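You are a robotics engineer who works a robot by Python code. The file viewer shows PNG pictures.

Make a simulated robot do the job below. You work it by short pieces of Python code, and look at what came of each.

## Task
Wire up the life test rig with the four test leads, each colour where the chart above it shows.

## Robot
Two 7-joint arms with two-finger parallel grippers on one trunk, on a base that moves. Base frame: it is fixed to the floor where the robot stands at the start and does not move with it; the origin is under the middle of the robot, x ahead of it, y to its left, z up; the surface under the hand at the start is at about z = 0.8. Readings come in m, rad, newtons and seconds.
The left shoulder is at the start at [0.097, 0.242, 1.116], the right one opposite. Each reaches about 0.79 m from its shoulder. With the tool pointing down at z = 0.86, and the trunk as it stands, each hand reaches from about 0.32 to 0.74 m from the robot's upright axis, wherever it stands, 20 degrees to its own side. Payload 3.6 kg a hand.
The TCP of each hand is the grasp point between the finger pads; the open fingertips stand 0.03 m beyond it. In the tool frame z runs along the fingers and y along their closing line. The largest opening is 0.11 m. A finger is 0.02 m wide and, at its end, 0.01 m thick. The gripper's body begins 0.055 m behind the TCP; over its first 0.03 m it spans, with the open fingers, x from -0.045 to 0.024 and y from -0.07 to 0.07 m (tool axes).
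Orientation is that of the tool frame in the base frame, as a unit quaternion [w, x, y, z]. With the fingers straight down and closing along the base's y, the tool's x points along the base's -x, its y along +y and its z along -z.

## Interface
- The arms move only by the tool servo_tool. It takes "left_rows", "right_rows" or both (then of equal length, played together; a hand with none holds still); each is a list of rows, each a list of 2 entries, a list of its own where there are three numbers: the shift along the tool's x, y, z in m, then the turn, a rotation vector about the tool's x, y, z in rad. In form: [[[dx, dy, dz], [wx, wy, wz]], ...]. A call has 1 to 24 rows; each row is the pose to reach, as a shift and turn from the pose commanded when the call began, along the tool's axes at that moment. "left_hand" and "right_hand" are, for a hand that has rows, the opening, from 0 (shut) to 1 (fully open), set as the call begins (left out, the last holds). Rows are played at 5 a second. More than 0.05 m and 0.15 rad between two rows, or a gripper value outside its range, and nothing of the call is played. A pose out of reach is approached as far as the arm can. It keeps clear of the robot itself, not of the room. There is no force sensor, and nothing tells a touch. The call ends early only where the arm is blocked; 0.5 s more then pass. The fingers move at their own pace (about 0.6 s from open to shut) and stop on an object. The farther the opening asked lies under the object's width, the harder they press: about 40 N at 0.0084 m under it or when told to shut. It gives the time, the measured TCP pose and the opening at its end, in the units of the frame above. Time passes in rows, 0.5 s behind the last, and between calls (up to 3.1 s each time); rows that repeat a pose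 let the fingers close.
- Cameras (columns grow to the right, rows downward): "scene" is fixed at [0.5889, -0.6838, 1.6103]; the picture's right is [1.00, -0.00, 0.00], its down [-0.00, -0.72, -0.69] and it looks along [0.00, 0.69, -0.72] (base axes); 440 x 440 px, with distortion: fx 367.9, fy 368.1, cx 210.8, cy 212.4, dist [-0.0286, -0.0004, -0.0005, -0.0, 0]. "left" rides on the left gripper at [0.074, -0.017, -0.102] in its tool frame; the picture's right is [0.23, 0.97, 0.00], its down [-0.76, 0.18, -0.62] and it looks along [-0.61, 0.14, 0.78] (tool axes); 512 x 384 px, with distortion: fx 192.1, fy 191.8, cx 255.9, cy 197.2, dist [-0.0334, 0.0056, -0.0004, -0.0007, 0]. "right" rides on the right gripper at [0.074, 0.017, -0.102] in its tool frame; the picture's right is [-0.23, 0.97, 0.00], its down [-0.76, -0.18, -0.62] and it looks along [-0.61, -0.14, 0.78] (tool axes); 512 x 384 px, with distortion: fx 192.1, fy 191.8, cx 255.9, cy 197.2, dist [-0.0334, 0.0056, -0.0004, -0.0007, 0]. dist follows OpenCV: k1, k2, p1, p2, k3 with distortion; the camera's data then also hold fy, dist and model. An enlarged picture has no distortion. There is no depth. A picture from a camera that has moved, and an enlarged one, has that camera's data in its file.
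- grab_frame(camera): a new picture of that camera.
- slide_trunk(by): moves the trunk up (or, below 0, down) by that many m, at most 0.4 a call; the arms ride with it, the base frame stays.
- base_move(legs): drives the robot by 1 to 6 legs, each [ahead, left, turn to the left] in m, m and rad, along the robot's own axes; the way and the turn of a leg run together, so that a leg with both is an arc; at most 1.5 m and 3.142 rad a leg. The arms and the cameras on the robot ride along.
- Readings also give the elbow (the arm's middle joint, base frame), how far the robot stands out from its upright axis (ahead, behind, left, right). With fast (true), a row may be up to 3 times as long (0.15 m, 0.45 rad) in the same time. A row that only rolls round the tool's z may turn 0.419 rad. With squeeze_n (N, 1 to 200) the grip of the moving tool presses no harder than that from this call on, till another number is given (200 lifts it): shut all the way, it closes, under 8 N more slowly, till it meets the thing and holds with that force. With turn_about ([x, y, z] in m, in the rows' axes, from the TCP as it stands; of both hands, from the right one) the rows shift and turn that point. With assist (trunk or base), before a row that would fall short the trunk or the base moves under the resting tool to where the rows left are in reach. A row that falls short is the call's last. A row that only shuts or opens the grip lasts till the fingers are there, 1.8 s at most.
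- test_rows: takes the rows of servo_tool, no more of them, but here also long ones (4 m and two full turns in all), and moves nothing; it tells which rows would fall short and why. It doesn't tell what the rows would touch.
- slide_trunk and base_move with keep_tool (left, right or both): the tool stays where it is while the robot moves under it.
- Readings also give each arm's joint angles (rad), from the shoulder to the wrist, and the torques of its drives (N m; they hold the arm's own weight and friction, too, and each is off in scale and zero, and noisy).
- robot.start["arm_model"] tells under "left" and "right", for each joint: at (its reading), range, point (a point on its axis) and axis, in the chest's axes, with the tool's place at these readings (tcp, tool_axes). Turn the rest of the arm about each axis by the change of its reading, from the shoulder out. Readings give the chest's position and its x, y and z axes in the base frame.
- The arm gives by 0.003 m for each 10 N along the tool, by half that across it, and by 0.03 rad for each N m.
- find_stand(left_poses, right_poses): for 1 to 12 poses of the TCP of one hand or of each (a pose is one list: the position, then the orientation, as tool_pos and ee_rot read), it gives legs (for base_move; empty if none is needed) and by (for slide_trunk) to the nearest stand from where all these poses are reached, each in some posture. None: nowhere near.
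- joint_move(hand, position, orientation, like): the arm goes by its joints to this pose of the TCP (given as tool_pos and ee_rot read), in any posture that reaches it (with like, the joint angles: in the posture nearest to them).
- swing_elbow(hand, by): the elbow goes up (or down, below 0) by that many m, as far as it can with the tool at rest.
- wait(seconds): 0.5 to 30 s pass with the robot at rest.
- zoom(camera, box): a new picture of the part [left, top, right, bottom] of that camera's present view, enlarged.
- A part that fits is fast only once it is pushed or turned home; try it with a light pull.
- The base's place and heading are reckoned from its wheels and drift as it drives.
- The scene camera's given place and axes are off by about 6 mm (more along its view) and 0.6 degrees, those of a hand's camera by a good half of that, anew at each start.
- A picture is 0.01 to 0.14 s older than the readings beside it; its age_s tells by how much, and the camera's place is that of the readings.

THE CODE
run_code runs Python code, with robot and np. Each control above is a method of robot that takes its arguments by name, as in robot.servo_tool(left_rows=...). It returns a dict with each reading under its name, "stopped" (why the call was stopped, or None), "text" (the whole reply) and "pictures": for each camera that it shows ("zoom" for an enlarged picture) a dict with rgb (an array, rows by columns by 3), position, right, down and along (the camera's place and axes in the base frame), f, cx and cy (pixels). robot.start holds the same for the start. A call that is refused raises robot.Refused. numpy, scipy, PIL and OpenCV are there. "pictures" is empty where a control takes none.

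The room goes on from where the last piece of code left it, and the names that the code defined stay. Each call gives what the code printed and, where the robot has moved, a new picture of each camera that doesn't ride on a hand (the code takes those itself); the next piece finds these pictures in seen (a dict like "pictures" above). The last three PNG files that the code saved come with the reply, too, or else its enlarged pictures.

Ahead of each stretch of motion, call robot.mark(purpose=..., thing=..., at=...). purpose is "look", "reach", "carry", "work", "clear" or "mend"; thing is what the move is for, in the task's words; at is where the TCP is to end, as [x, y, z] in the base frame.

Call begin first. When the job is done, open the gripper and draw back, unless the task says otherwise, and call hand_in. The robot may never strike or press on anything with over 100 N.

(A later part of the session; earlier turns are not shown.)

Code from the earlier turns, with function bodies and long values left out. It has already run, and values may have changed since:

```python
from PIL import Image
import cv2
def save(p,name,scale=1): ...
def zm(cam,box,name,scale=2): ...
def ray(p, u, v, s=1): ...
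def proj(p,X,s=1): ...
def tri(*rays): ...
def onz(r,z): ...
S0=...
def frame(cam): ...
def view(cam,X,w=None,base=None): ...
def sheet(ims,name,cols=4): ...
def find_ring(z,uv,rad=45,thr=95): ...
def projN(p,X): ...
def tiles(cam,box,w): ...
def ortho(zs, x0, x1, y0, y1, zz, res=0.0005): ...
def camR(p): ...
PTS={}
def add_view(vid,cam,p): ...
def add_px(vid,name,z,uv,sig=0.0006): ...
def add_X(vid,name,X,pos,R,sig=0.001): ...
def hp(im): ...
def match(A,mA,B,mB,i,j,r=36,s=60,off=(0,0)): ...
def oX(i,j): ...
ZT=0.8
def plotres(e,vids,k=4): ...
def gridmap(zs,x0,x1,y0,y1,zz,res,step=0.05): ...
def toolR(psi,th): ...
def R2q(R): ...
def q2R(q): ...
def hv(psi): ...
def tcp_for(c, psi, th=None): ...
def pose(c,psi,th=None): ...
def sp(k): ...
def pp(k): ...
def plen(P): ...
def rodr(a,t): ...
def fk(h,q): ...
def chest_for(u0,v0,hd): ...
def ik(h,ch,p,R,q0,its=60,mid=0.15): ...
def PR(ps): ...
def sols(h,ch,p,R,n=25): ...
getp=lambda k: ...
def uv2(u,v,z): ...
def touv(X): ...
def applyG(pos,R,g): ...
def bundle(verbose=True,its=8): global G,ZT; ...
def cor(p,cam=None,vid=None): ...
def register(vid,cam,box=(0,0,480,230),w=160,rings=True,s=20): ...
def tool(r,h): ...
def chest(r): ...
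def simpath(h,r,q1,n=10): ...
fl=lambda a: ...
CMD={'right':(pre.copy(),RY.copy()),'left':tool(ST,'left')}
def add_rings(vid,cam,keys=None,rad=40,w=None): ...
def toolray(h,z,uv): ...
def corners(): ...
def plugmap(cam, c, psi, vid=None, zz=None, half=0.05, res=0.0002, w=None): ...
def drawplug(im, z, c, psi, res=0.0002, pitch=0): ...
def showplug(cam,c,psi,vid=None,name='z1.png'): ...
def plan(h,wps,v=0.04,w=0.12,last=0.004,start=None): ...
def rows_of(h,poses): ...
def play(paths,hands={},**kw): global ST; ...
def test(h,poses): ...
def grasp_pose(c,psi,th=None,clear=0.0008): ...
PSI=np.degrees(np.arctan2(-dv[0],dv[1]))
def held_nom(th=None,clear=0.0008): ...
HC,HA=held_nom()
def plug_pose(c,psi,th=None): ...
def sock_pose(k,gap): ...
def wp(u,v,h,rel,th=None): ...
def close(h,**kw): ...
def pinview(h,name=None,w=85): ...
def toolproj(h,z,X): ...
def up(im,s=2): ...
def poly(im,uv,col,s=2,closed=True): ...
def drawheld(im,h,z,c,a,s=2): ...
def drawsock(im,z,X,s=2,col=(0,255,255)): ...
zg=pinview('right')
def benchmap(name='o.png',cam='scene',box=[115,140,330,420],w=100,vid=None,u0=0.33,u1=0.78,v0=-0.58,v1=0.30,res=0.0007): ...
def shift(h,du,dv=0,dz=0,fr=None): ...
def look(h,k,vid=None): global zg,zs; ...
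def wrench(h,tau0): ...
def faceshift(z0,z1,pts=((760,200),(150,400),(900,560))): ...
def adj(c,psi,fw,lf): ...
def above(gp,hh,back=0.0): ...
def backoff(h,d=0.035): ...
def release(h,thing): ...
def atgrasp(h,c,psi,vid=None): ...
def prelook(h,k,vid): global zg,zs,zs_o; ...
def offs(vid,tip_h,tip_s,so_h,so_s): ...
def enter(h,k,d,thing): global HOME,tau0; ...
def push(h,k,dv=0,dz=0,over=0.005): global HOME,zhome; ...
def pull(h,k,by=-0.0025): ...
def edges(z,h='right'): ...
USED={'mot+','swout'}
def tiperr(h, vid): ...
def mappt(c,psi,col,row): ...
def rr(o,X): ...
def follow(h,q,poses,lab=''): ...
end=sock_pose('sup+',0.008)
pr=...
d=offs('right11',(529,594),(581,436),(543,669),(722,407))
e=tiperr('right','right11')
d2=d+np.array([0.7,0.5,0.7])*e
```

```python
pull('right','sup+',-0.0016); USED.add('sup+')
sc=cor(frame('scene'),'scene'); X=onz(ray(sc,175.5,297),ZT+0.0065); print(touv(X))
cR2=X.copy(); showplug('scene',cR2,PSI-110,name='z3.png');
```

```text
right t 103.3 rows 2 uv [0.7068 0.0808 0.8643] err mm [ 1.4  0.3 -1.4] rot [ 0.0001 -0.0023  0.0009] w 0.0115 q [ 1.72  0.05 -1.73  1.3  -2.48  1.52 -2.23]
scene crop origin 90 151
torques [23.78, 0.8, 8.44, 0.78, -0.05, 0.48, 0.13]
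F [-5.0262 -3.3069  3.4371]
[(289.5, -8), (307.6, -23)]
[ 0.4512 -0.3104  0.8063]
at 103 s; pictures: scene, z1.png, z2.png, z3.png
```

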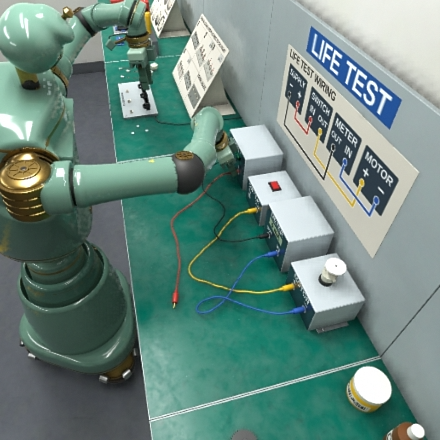

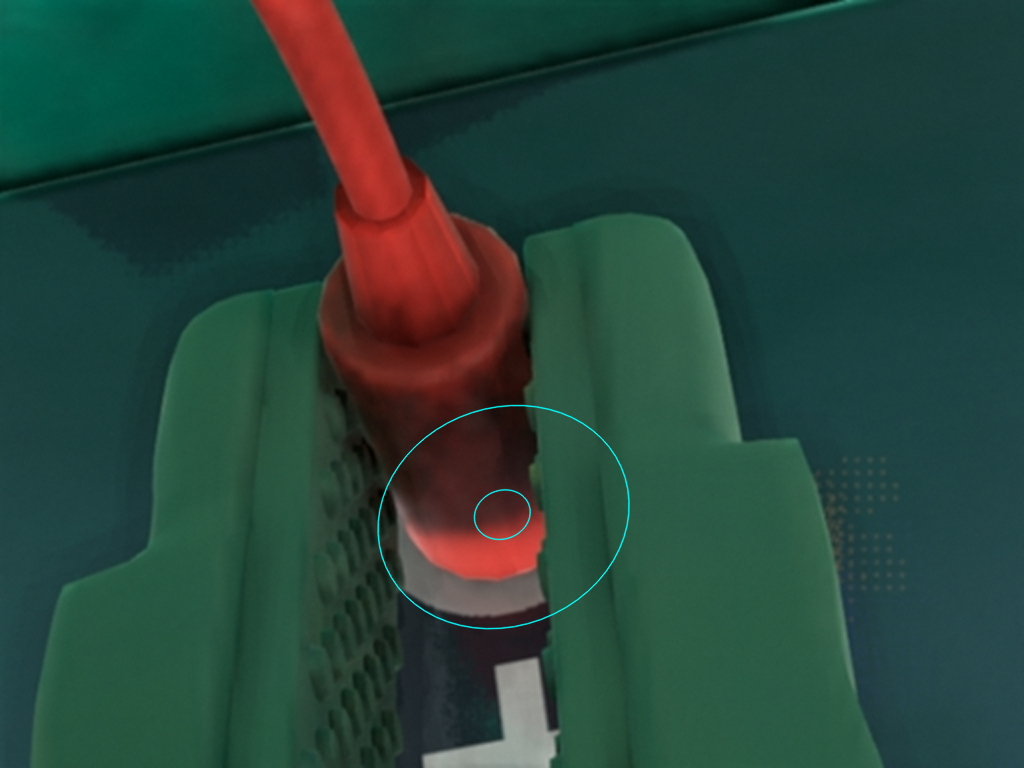

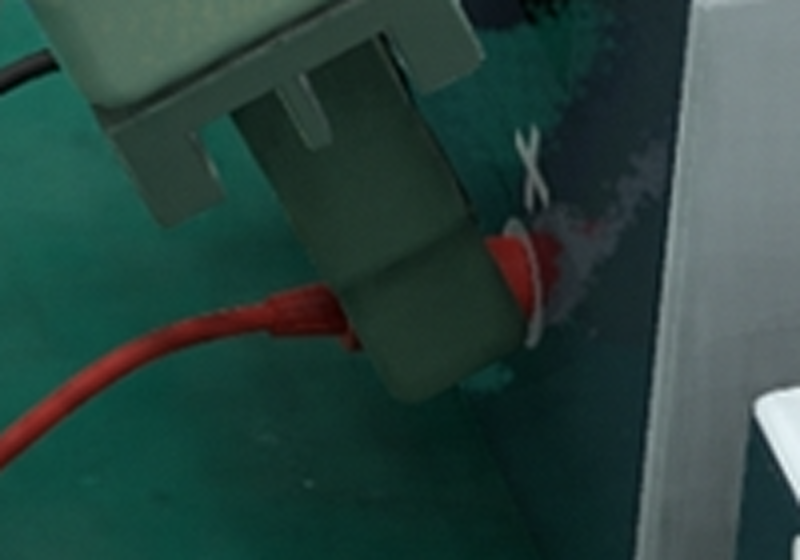

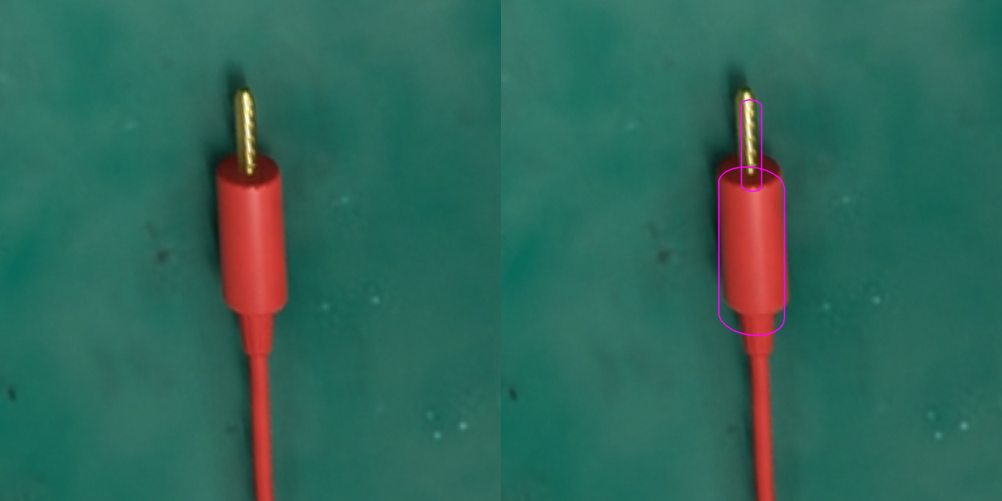

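```python
psi=PSI-106.9; cR2=adj(cR2,psi,0.0031,-0.0004); gp=grasp_pose(cR2,psi,clear=0.0005)
pr=plan('right',[backoff('right'),wp(0.56,-0.12,0.125,-52),above(gp,0.045),gp],v=0.044,w=0.135); test('right',pr); print(len(pr))
release('right','red test lead')
robot.mark(purpose='reach',thing='red test lead',at=fl(gp[0]))
play({'right':pr}); atgrasp('right',cR2,psi)
```

```text
every row is in reach
20
right t 104.1 rows 1 uv [0.7046 0.0789 0.8651] err mm [-0.8 -1.6 -0.6] rot [ 0.0001 -0.0023  0.0009] w 0.0306 q [ 1.72  0.06 -1.73  1.3  -2.48  1.52 -2.23]
right t 108.4 rows 20 uv [ 0.4549 -0.3023  0.8311] err mm [ 1.5 -0.5  0.3] rot [-0.001   0.0017 -0.0051] w 0.0303 q [ 1.71  1.15 -1.92  2.27 -2.64  2.12 -0.82]
at 108 s; pictures: scene, z1.png
```

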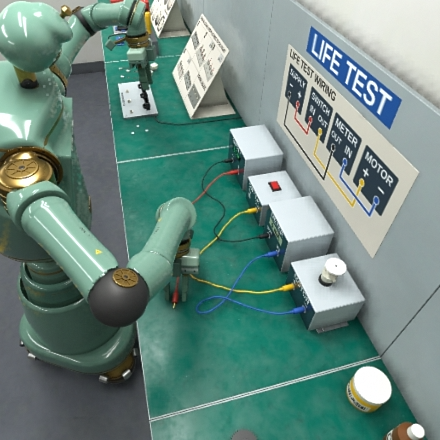

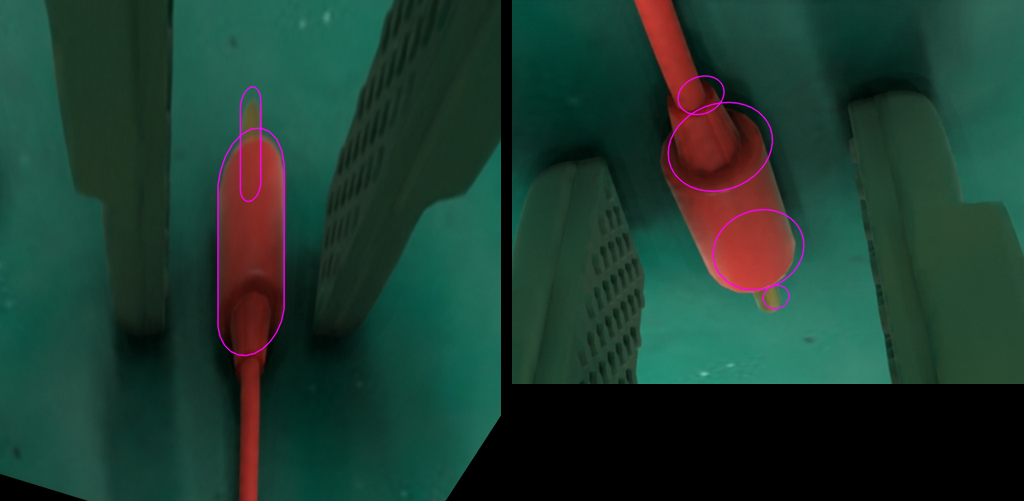

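```python
p,R=CMD['right']; play({'right':[(p+0.0005*hv(psi)-0.001*hv(psi+90),R)]},{'right':0.0})
z=pinview('right'); im2=up(z['rgb']); drawheld(im2,'right',z,HC,HA); Image.fromarray(im2).save('z3.png')
end=sock_pose('swin',0.008)
pr=plan('right',[wp(0.458,-0.312,0.045,-100),wp(0.545,-0.255,0.125,-58),wp(0.615,-0.10,0.115,-12),wp(0.666,-0.037,0.055,0),end],v=0.04,w=0.135); test('right',pr); print(len(pr))
robot.mark(purpose='carry',thing='red test lead',at=fl(end[0]))
play({'right':pr}); prelook('right','swin','right12')
```

```text
right t 109.1 rows 1 uv [ 0.4524 -0.3023  0.8317] err mm [ 0.1 -0.3  0.9] rot [-0.0013  0.0009  0.0038] w 0.0112 q [ 1.71  1.16 -1.92  2.28 -2.65  2.12 -0.82]
every row is in reach
19
right t 113.4 rows 19 uv [ 0.6823 -0.0359  0.8658] err mm [-1.3 -0.6  0.8] rot [ 0.0003 -0.0004  0.001 ] w 0.0112 q [ 1.77  0.42 -1.81  1.68 -2.47  1.45 -2.16]
right12 marks 6 rings []
{}
VD [-0.      0.0005 -0.0002 -0.0009 -0.0004  0.0003] ZT 0.799751366956649
torques [22.41, 1.26, 8.95, 0.67, -0.61, -0.29, 0.08]
at 113 s; pictures: scene, z3.png, z1.png, z2.png
```

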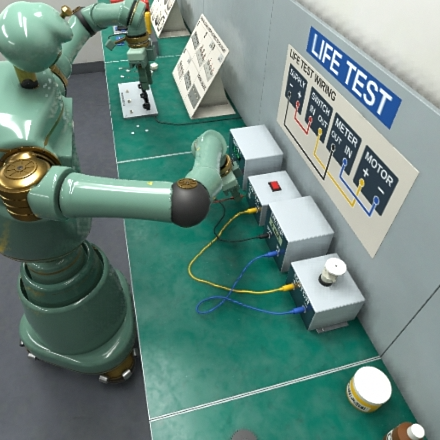

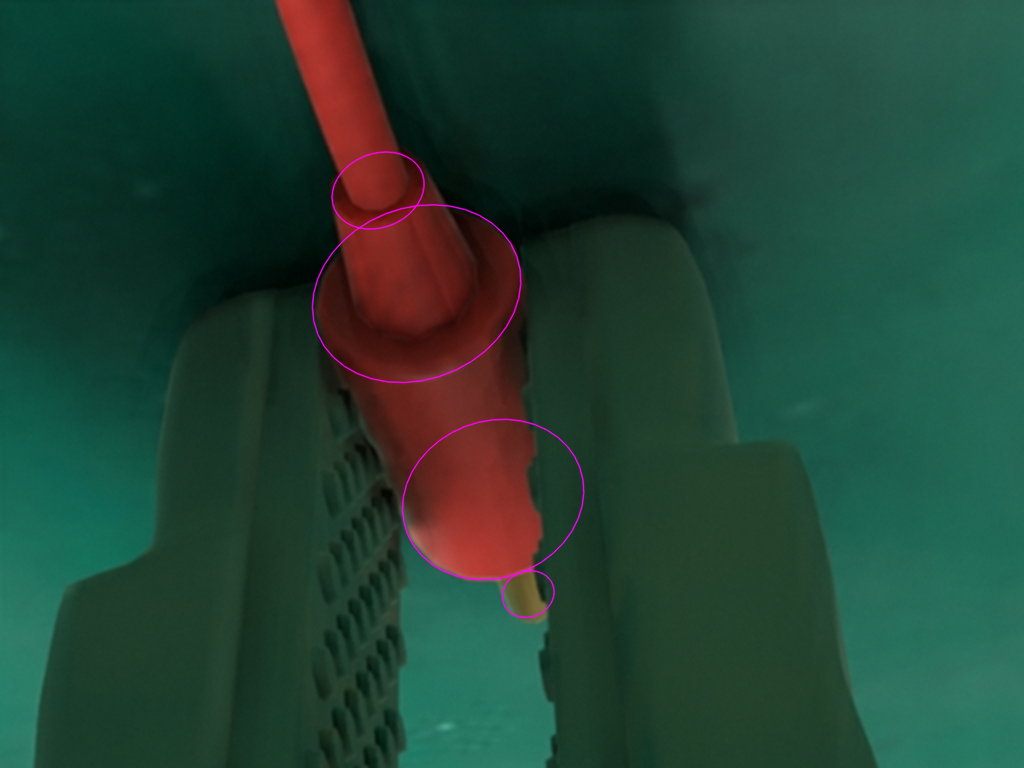

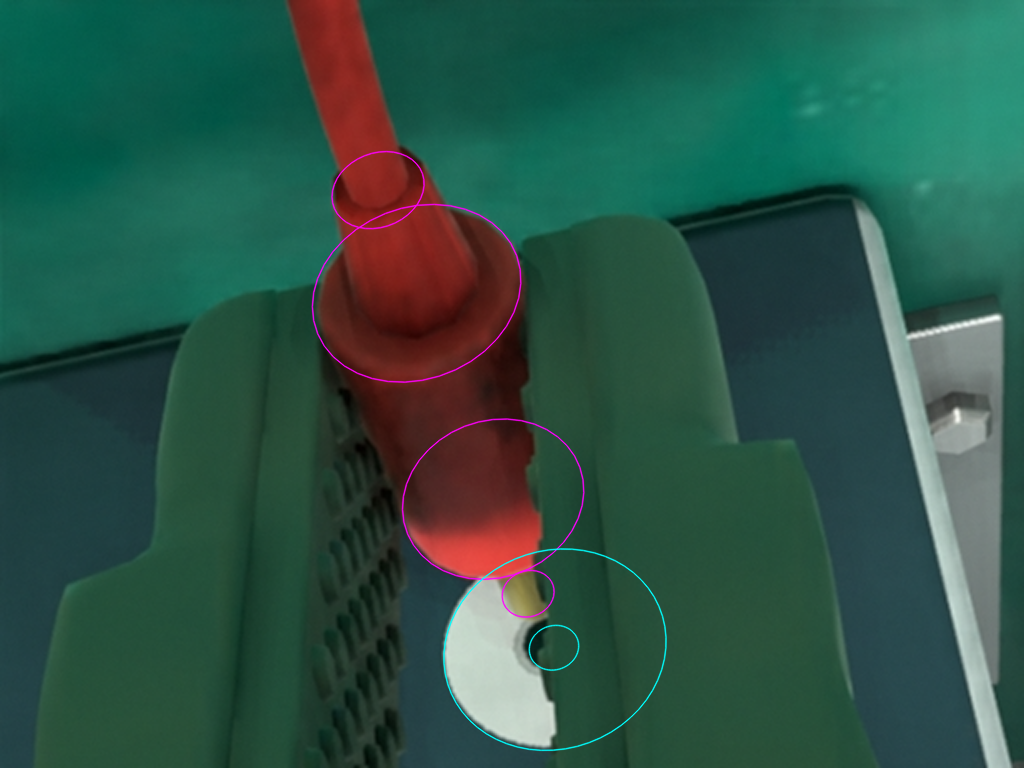

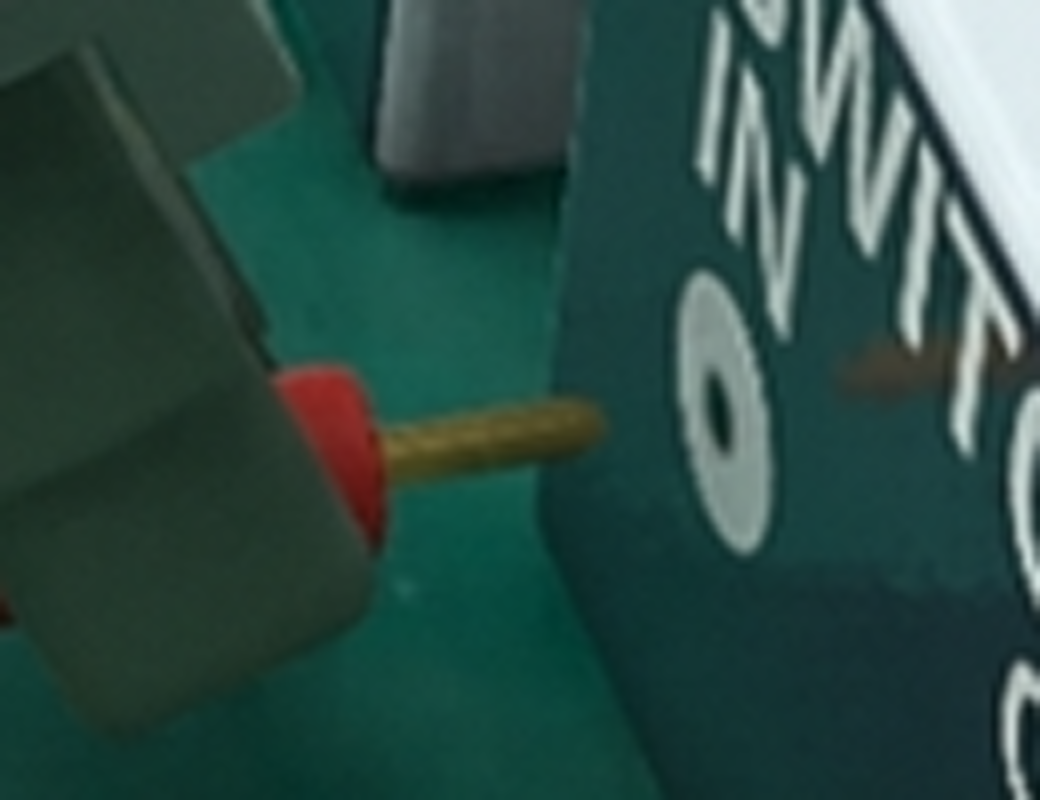

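```python
d=offs('right12',(530,598),(578,425),(553,645),(721,412)); e=tiperr('right','right12'); print('tip err',e*1000)
d2=d+np.array([0.3,0.5,0.5])*e; print(d2*1000)
assert abs(d2[1:]).max()<0.003
enter('right','swin',d2,'red test lead')
```

```text
tip [ 0.7229 -0.0355  0.8404] [0. 0.] sock [ 0.7327 -0.0353  0.8395] [0.0001 0.0001] sock-tip mm [ 9.7252  0.1848 -0.9597]
tip err [-0.3349 -0.3242  0.451 ]
[ 9.6247  0.0227 -0.7342]
right t 114.4 rows 4 uv [ 0.6927 -0.0342  0.8641] err mm [-1.5  1.  -0.2] rot [ 0.0003 -0.0004  0.001 ] w 0.0112 q [ 1.77  0.41 -1.8   1.64 -2.46  1.44 -2.19]
scene crop origin 89 148
torques [23.44, 0.14, 9.2, -0.41, -0.47, -0.34, 0.02]
F [0.1244 0.1449 0.2626]
at 114 s; pictures: scene, z1.png, z2.png
```

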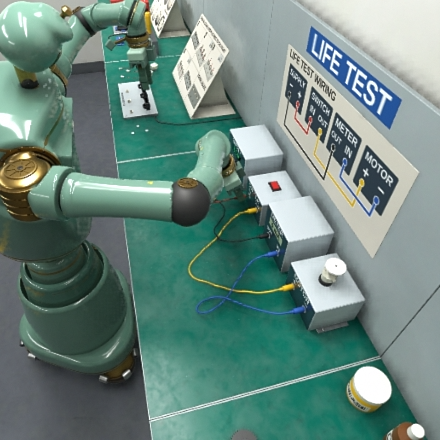

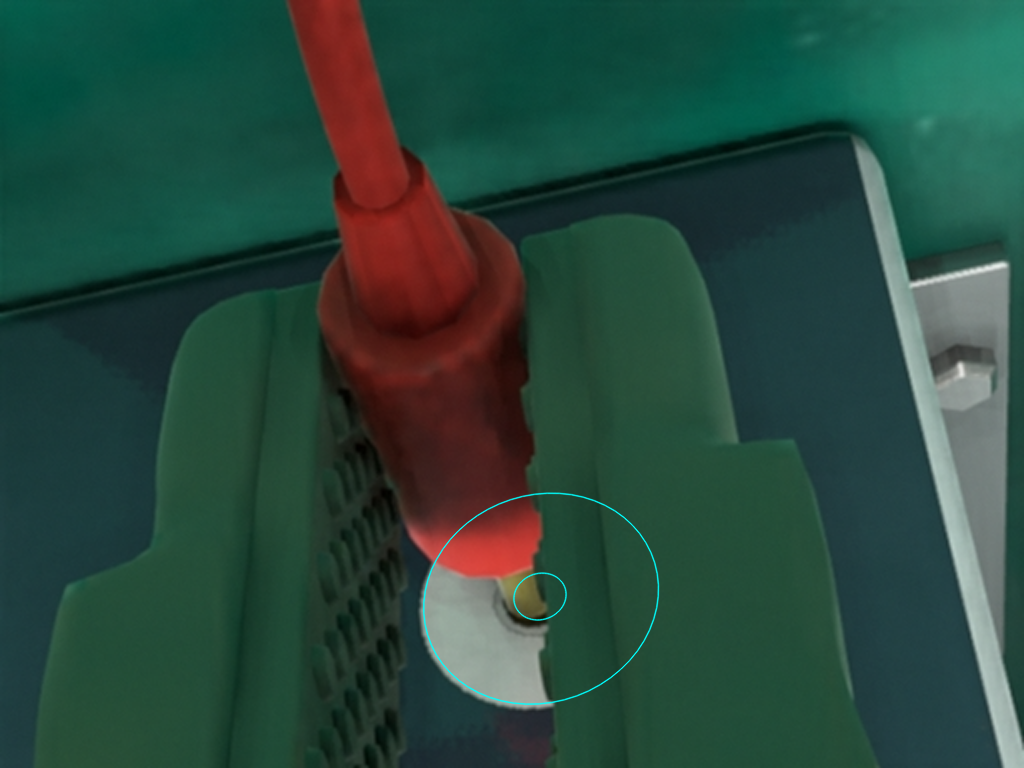

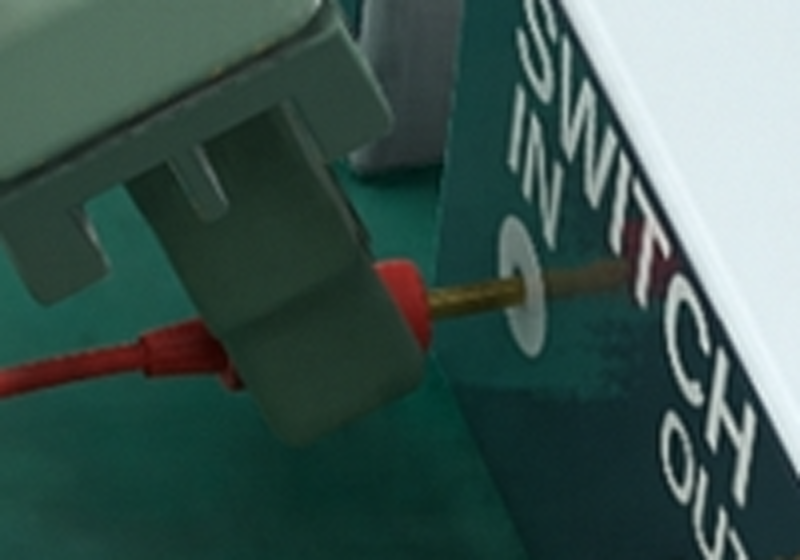

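```python
push('right','swin',dv=0.0001,dz=0.0004,over=0.0062)
```

```text
right t 115.9 rows 6 uv [ 0.7079 -0.0354  0.8641] err mm [-6.  -0.3 -0.6] rot [0.0026 0.0179 0.001 ] w 0.0112 q [ 1.76  0.38 -1.79  1.55 -2.4   1.42 -2.25]
scene crop origin 89 148
torques [29.03, 2.51, 10.91, -3.48, -3.77, -2.26, 0.14]
F [16.5046  0.7819  1.9105]
[(271.8, 3), (288.9, -5), (306.7, -24)]
at 116 s; pictures: scene, z1.png, z2.png
```

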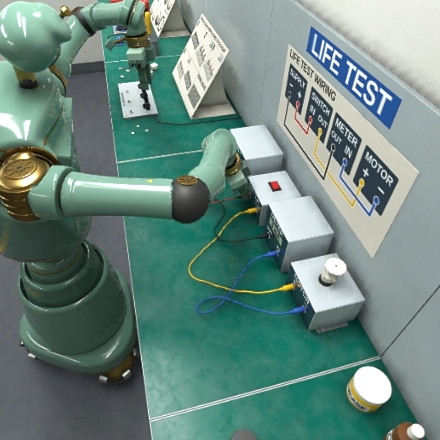

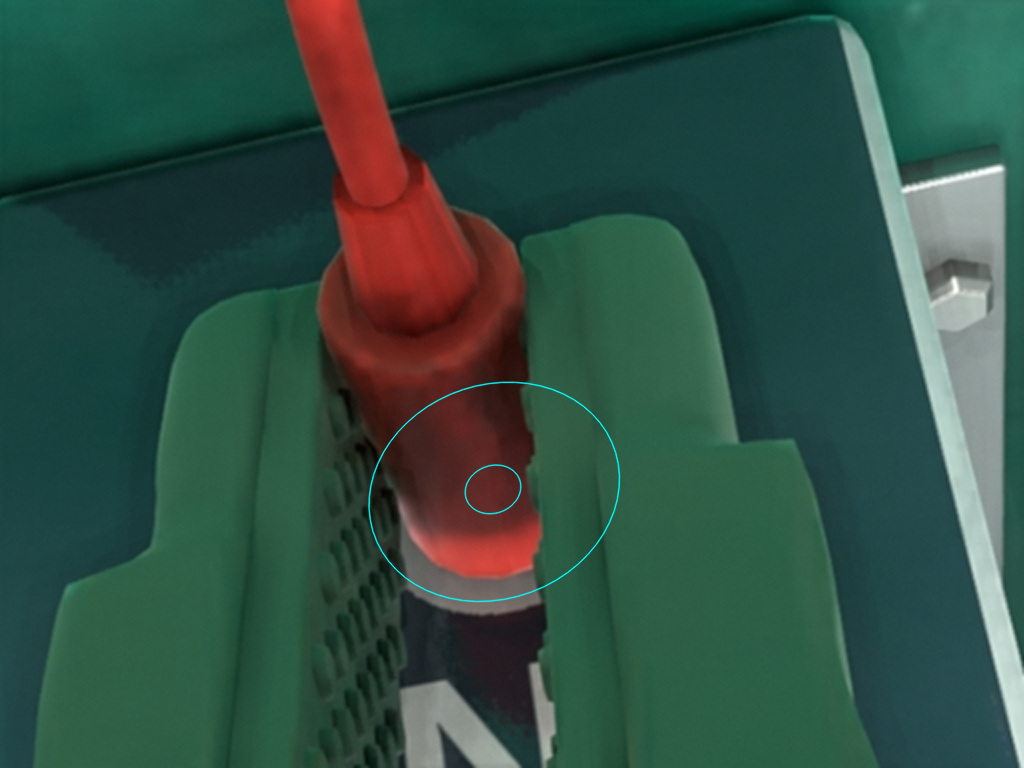

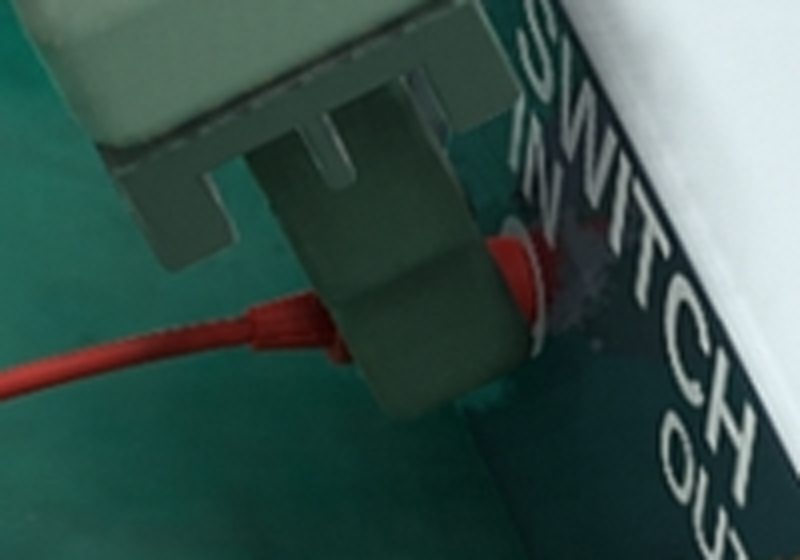

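```python
e0=edges(zg); pull('right','swin',-0.0018); e1=edges(zg)
r0=min(e0,key=lambda x:x[1])[0]; r1=min(e1,key=lambda x:x[1])[0]; print(r0,r1)
assert r1-r0<1.7
rest=(uv2(0.52,-0.12,1.06),toolR(PSI-6,10))
pa=plan('right',[backoff('right'),wp(0.62,-0.065,0.15,-2,20),rest],v=0.04); test('right',pa); print(len(pa))
release('right','red test lead')
robot.mark(purpose='clear',thing='red test lead',at=fl(rest[0]))
play({'right':pa,'left':[CMD['left']]},{'right':0.5,'left':1.0})
save(frame('right'),'R.png',2)
za_=robot.zoom(camera='scene',box=[205,140,295,230])['pictures']['zoom']; zb_=robot.zoom(camera='scene',box=[230,215,340,325])['pictures']['zoom']
sheet([up(za_['rgb'],1.6),up(zb_['rgb'],1.6)],'z3.png',2); benchmap(v0=-0.58,v1=0.35,box=[115,130,330,420])
```

```text
right t 116.6 rows 2 uv [ 0.7075 -0.0354  0.8636] err mm [ 1.6 -0.3 -1.1] rot [ 0.002  -0.0026  0.0013] w 0.0112 q [ 1.77  0.39 -1.8   1.58 -2.43  1.42 -2.22]
scene crop origin 89 148
torques [23.52, 0.57, 8.51, 0.98, -0.02, 0.19, 0.13]
F [-3.8493 -1.238   1.6464]
[(271.8, 3), (288.7, -6), (307.7, -25)]
306.7 307.7
every row is in reach
11
right t 117.2 rows 1 uv [ 0.7055 -0.0349  0.8649] err mm [-0.4  0.2  0.2] rot [ 0.0022 -0.0006  0.0014] w 0.0308 q [ 1.76  0.39 -1.8   1.58 -2.43  1.42 -2.22]
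right t 119.8 rows 11 uv [ 0.5179 -0.1199  1.0584] err mm [-2.1  0.1 -1.6] rot [ 0.001  -0.0025  0.002 ] w 0.0551 q [ 2.24  0.8  -1.61  2.19 -1.96  1.96 -2.29]
left t 119.8 rows 11 uv [0.4873 0.329  1.0713] err mm [-2.7 -1.   1.3] rot [0.0043 0.0032 0.0002] w 0.1098 q [ 2.18  1.2  -1.47  2.24  2.69 -2.2   1.48]
at 120 s; pictures: scene, R.png, z3.png, o.png
```

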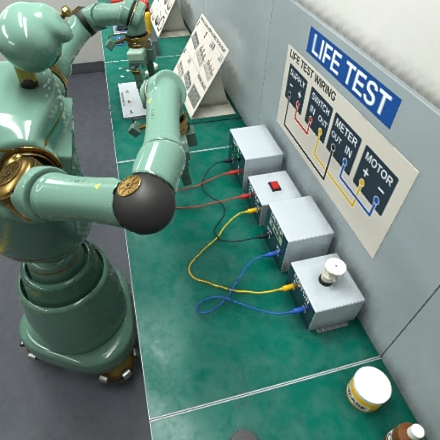

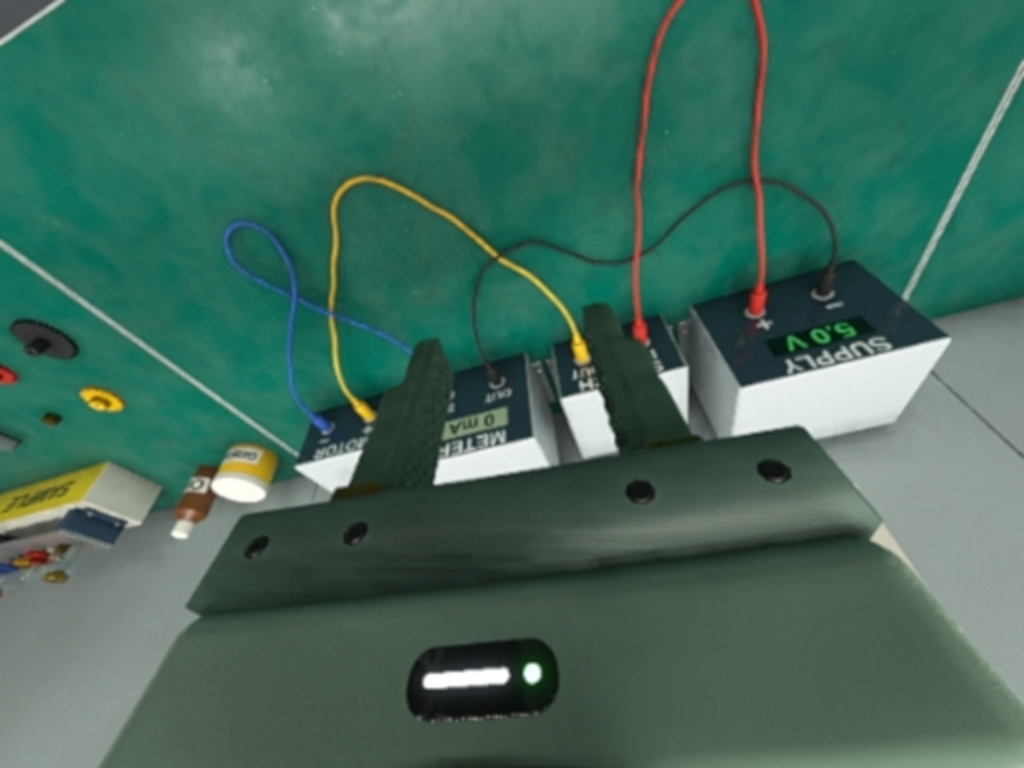

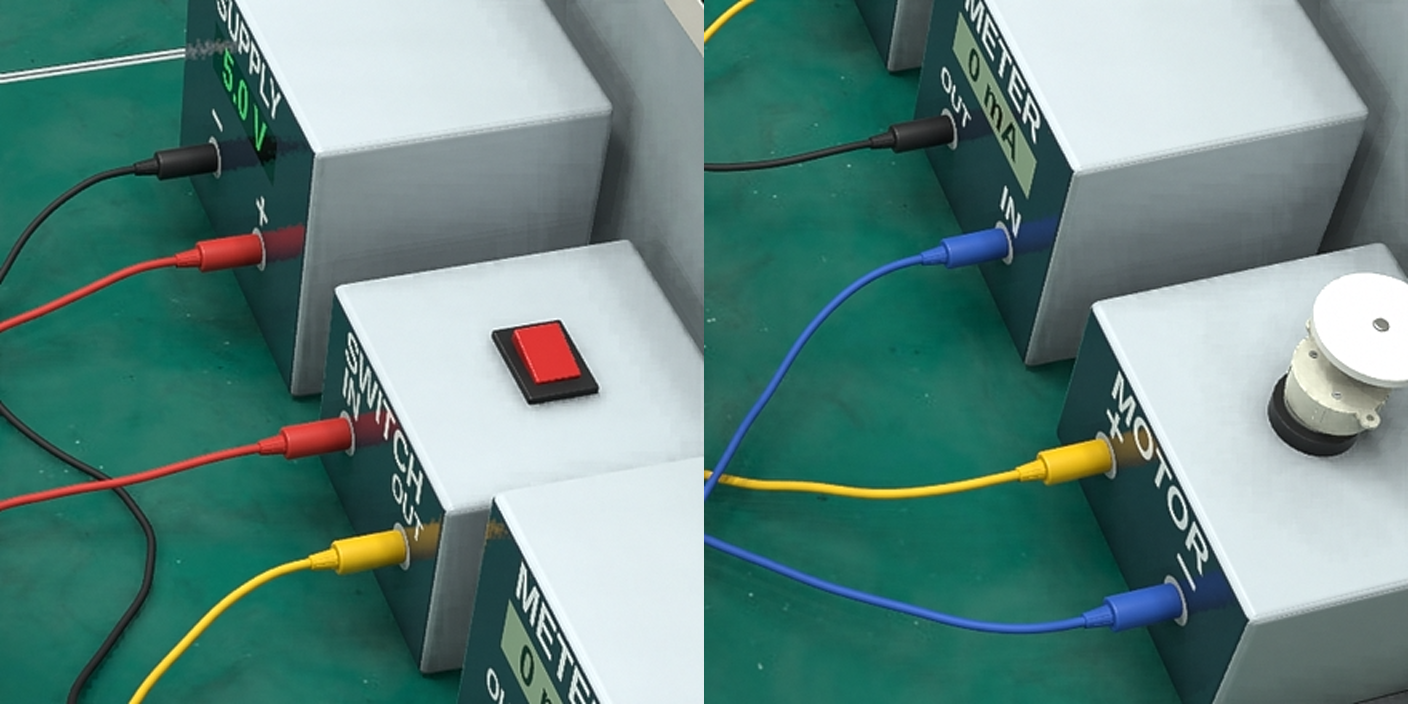

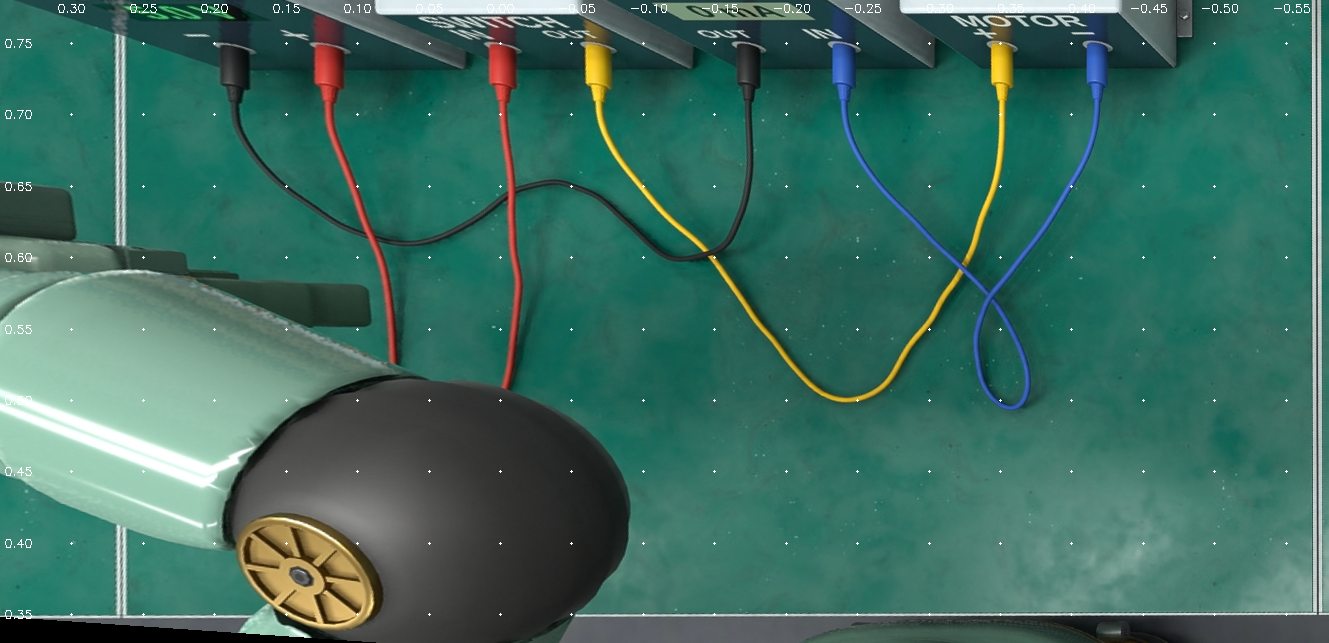

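```python
Lc=cor(frame('left'),'left'); save(Lc,'L.png',2)
zl=robot.zoom(camera='left',box=[0,0,240,230])['pictures']['zoom']; save(zl,'z1.png',2)
zs2=robot.zoom(camera='scene',box=[110,110,260,260])['pictures']['zoom']; save(zs2,'z2.png',2)
```

```text
at 120 s; pictures: L.png, z1.png, z2.png
```

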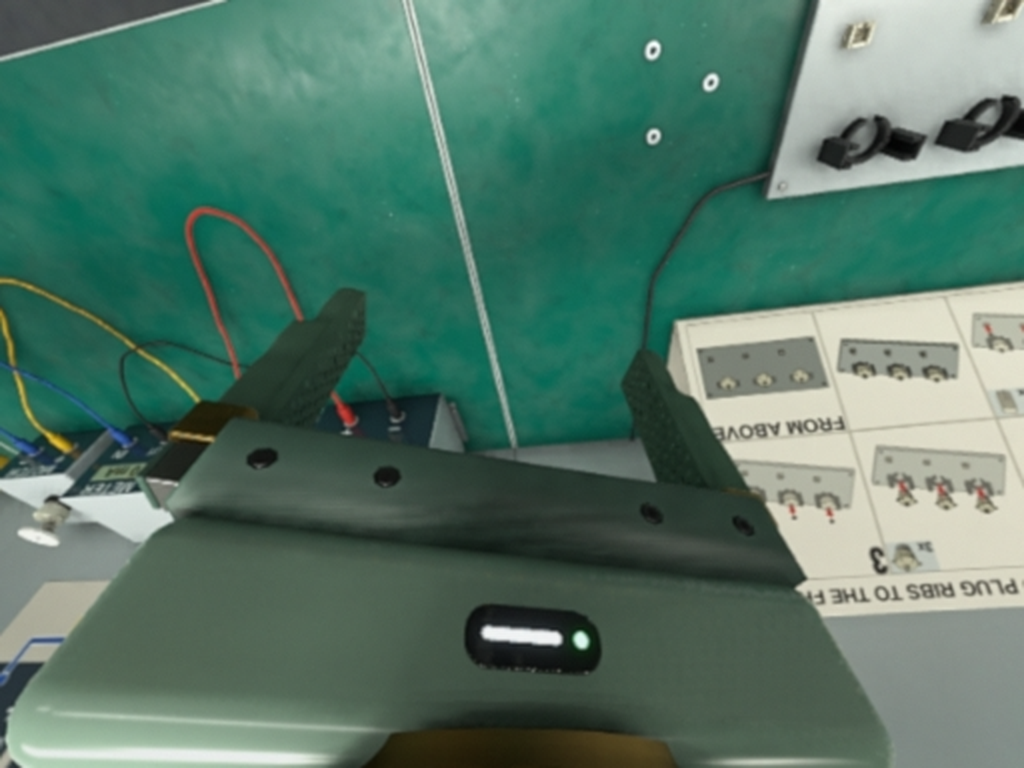

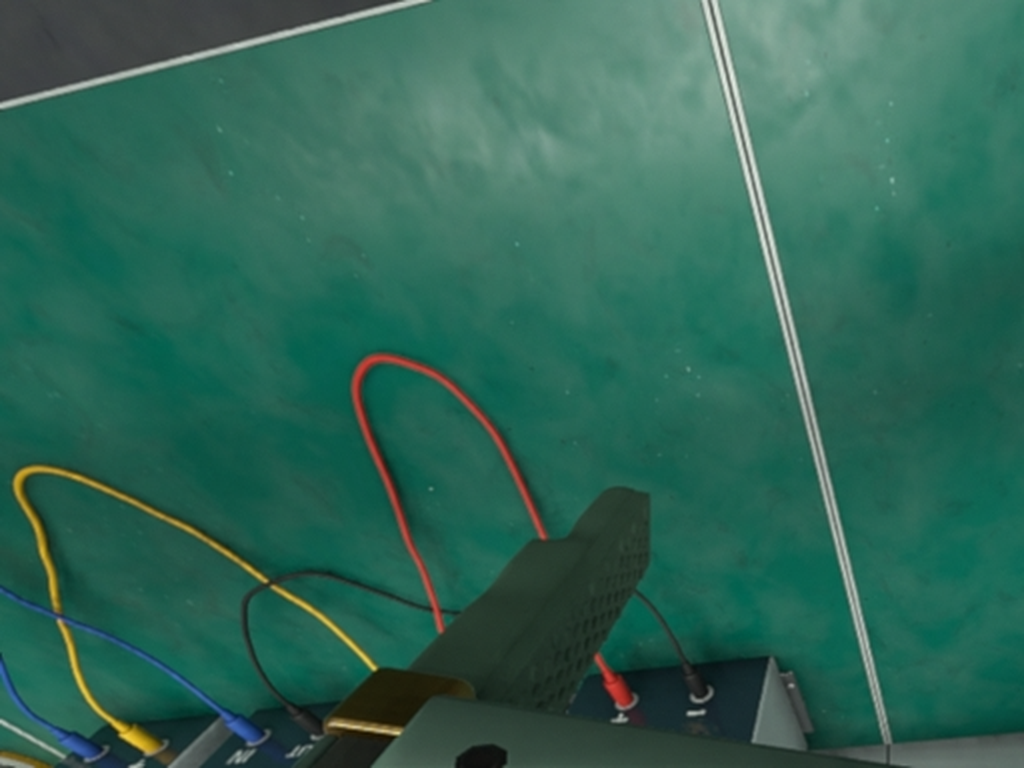

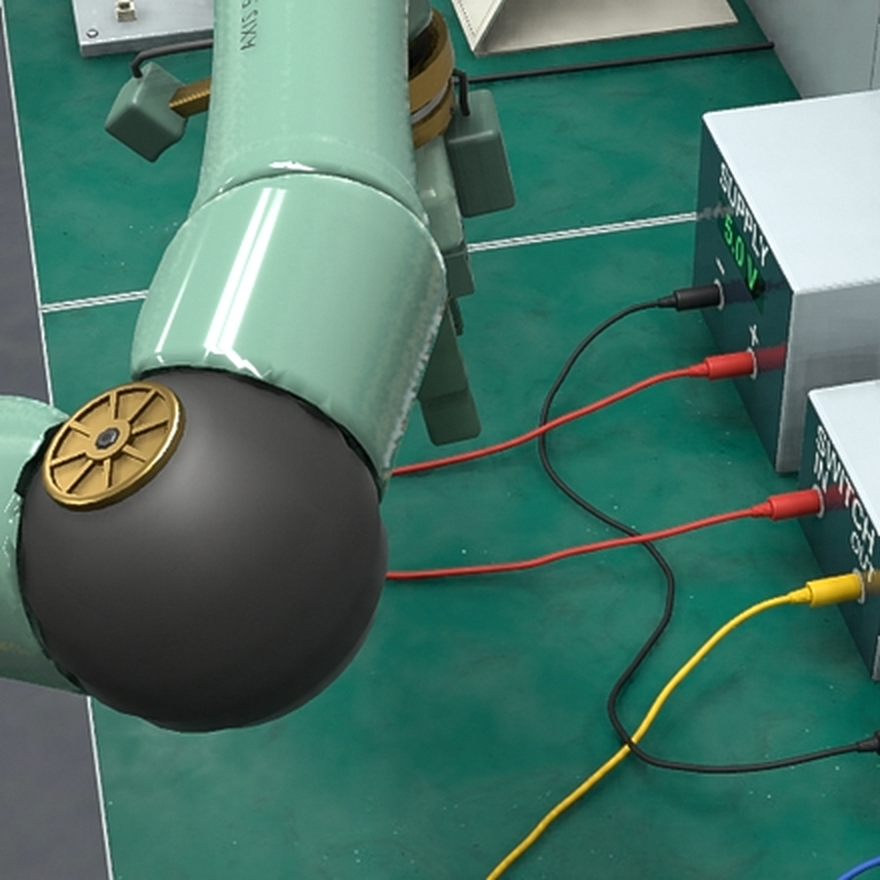

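```python
sc=cor(frame('scene'),'scene'); ims=[]
for k in S0:
    z=cor(view('scene',PTS[k],base=sc)); u,v=np.round(proj(z,PTS[k])).astype(int); im=up(z['rgb'],4); t=np.linspace(0,2*np.pi,50)[:,None]
    for s in (0,-0.0255):
        uu,vv,_=projN(z,PTS[k]+s*hv(PSI)+0.0065*(np.cos(t)*hv(PSI+90)+np.sin(t)*np.array([0,0,1]))); poly(im,np.stack([uu,vv],1),(0,255,255),4)
    im=im[(v-30)*4:(v+35)*4,(u-75)*4:(u+15)*4].copy(); cv2.putText(im,k,(5,15),0,0.5,(255,255,255),1); ims.append(im)
sheet(ims,'z1.png',4)
```

```text
at 120 s; pictures: z1.png
```

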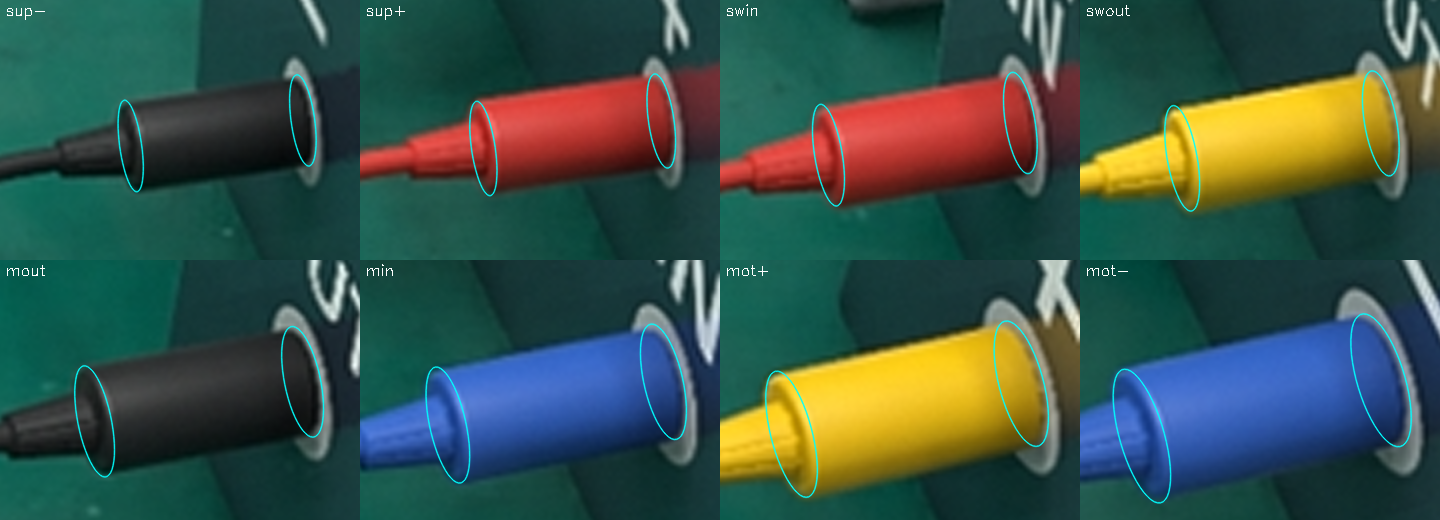

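Request:
hand_in()

```text
Handed in.
```

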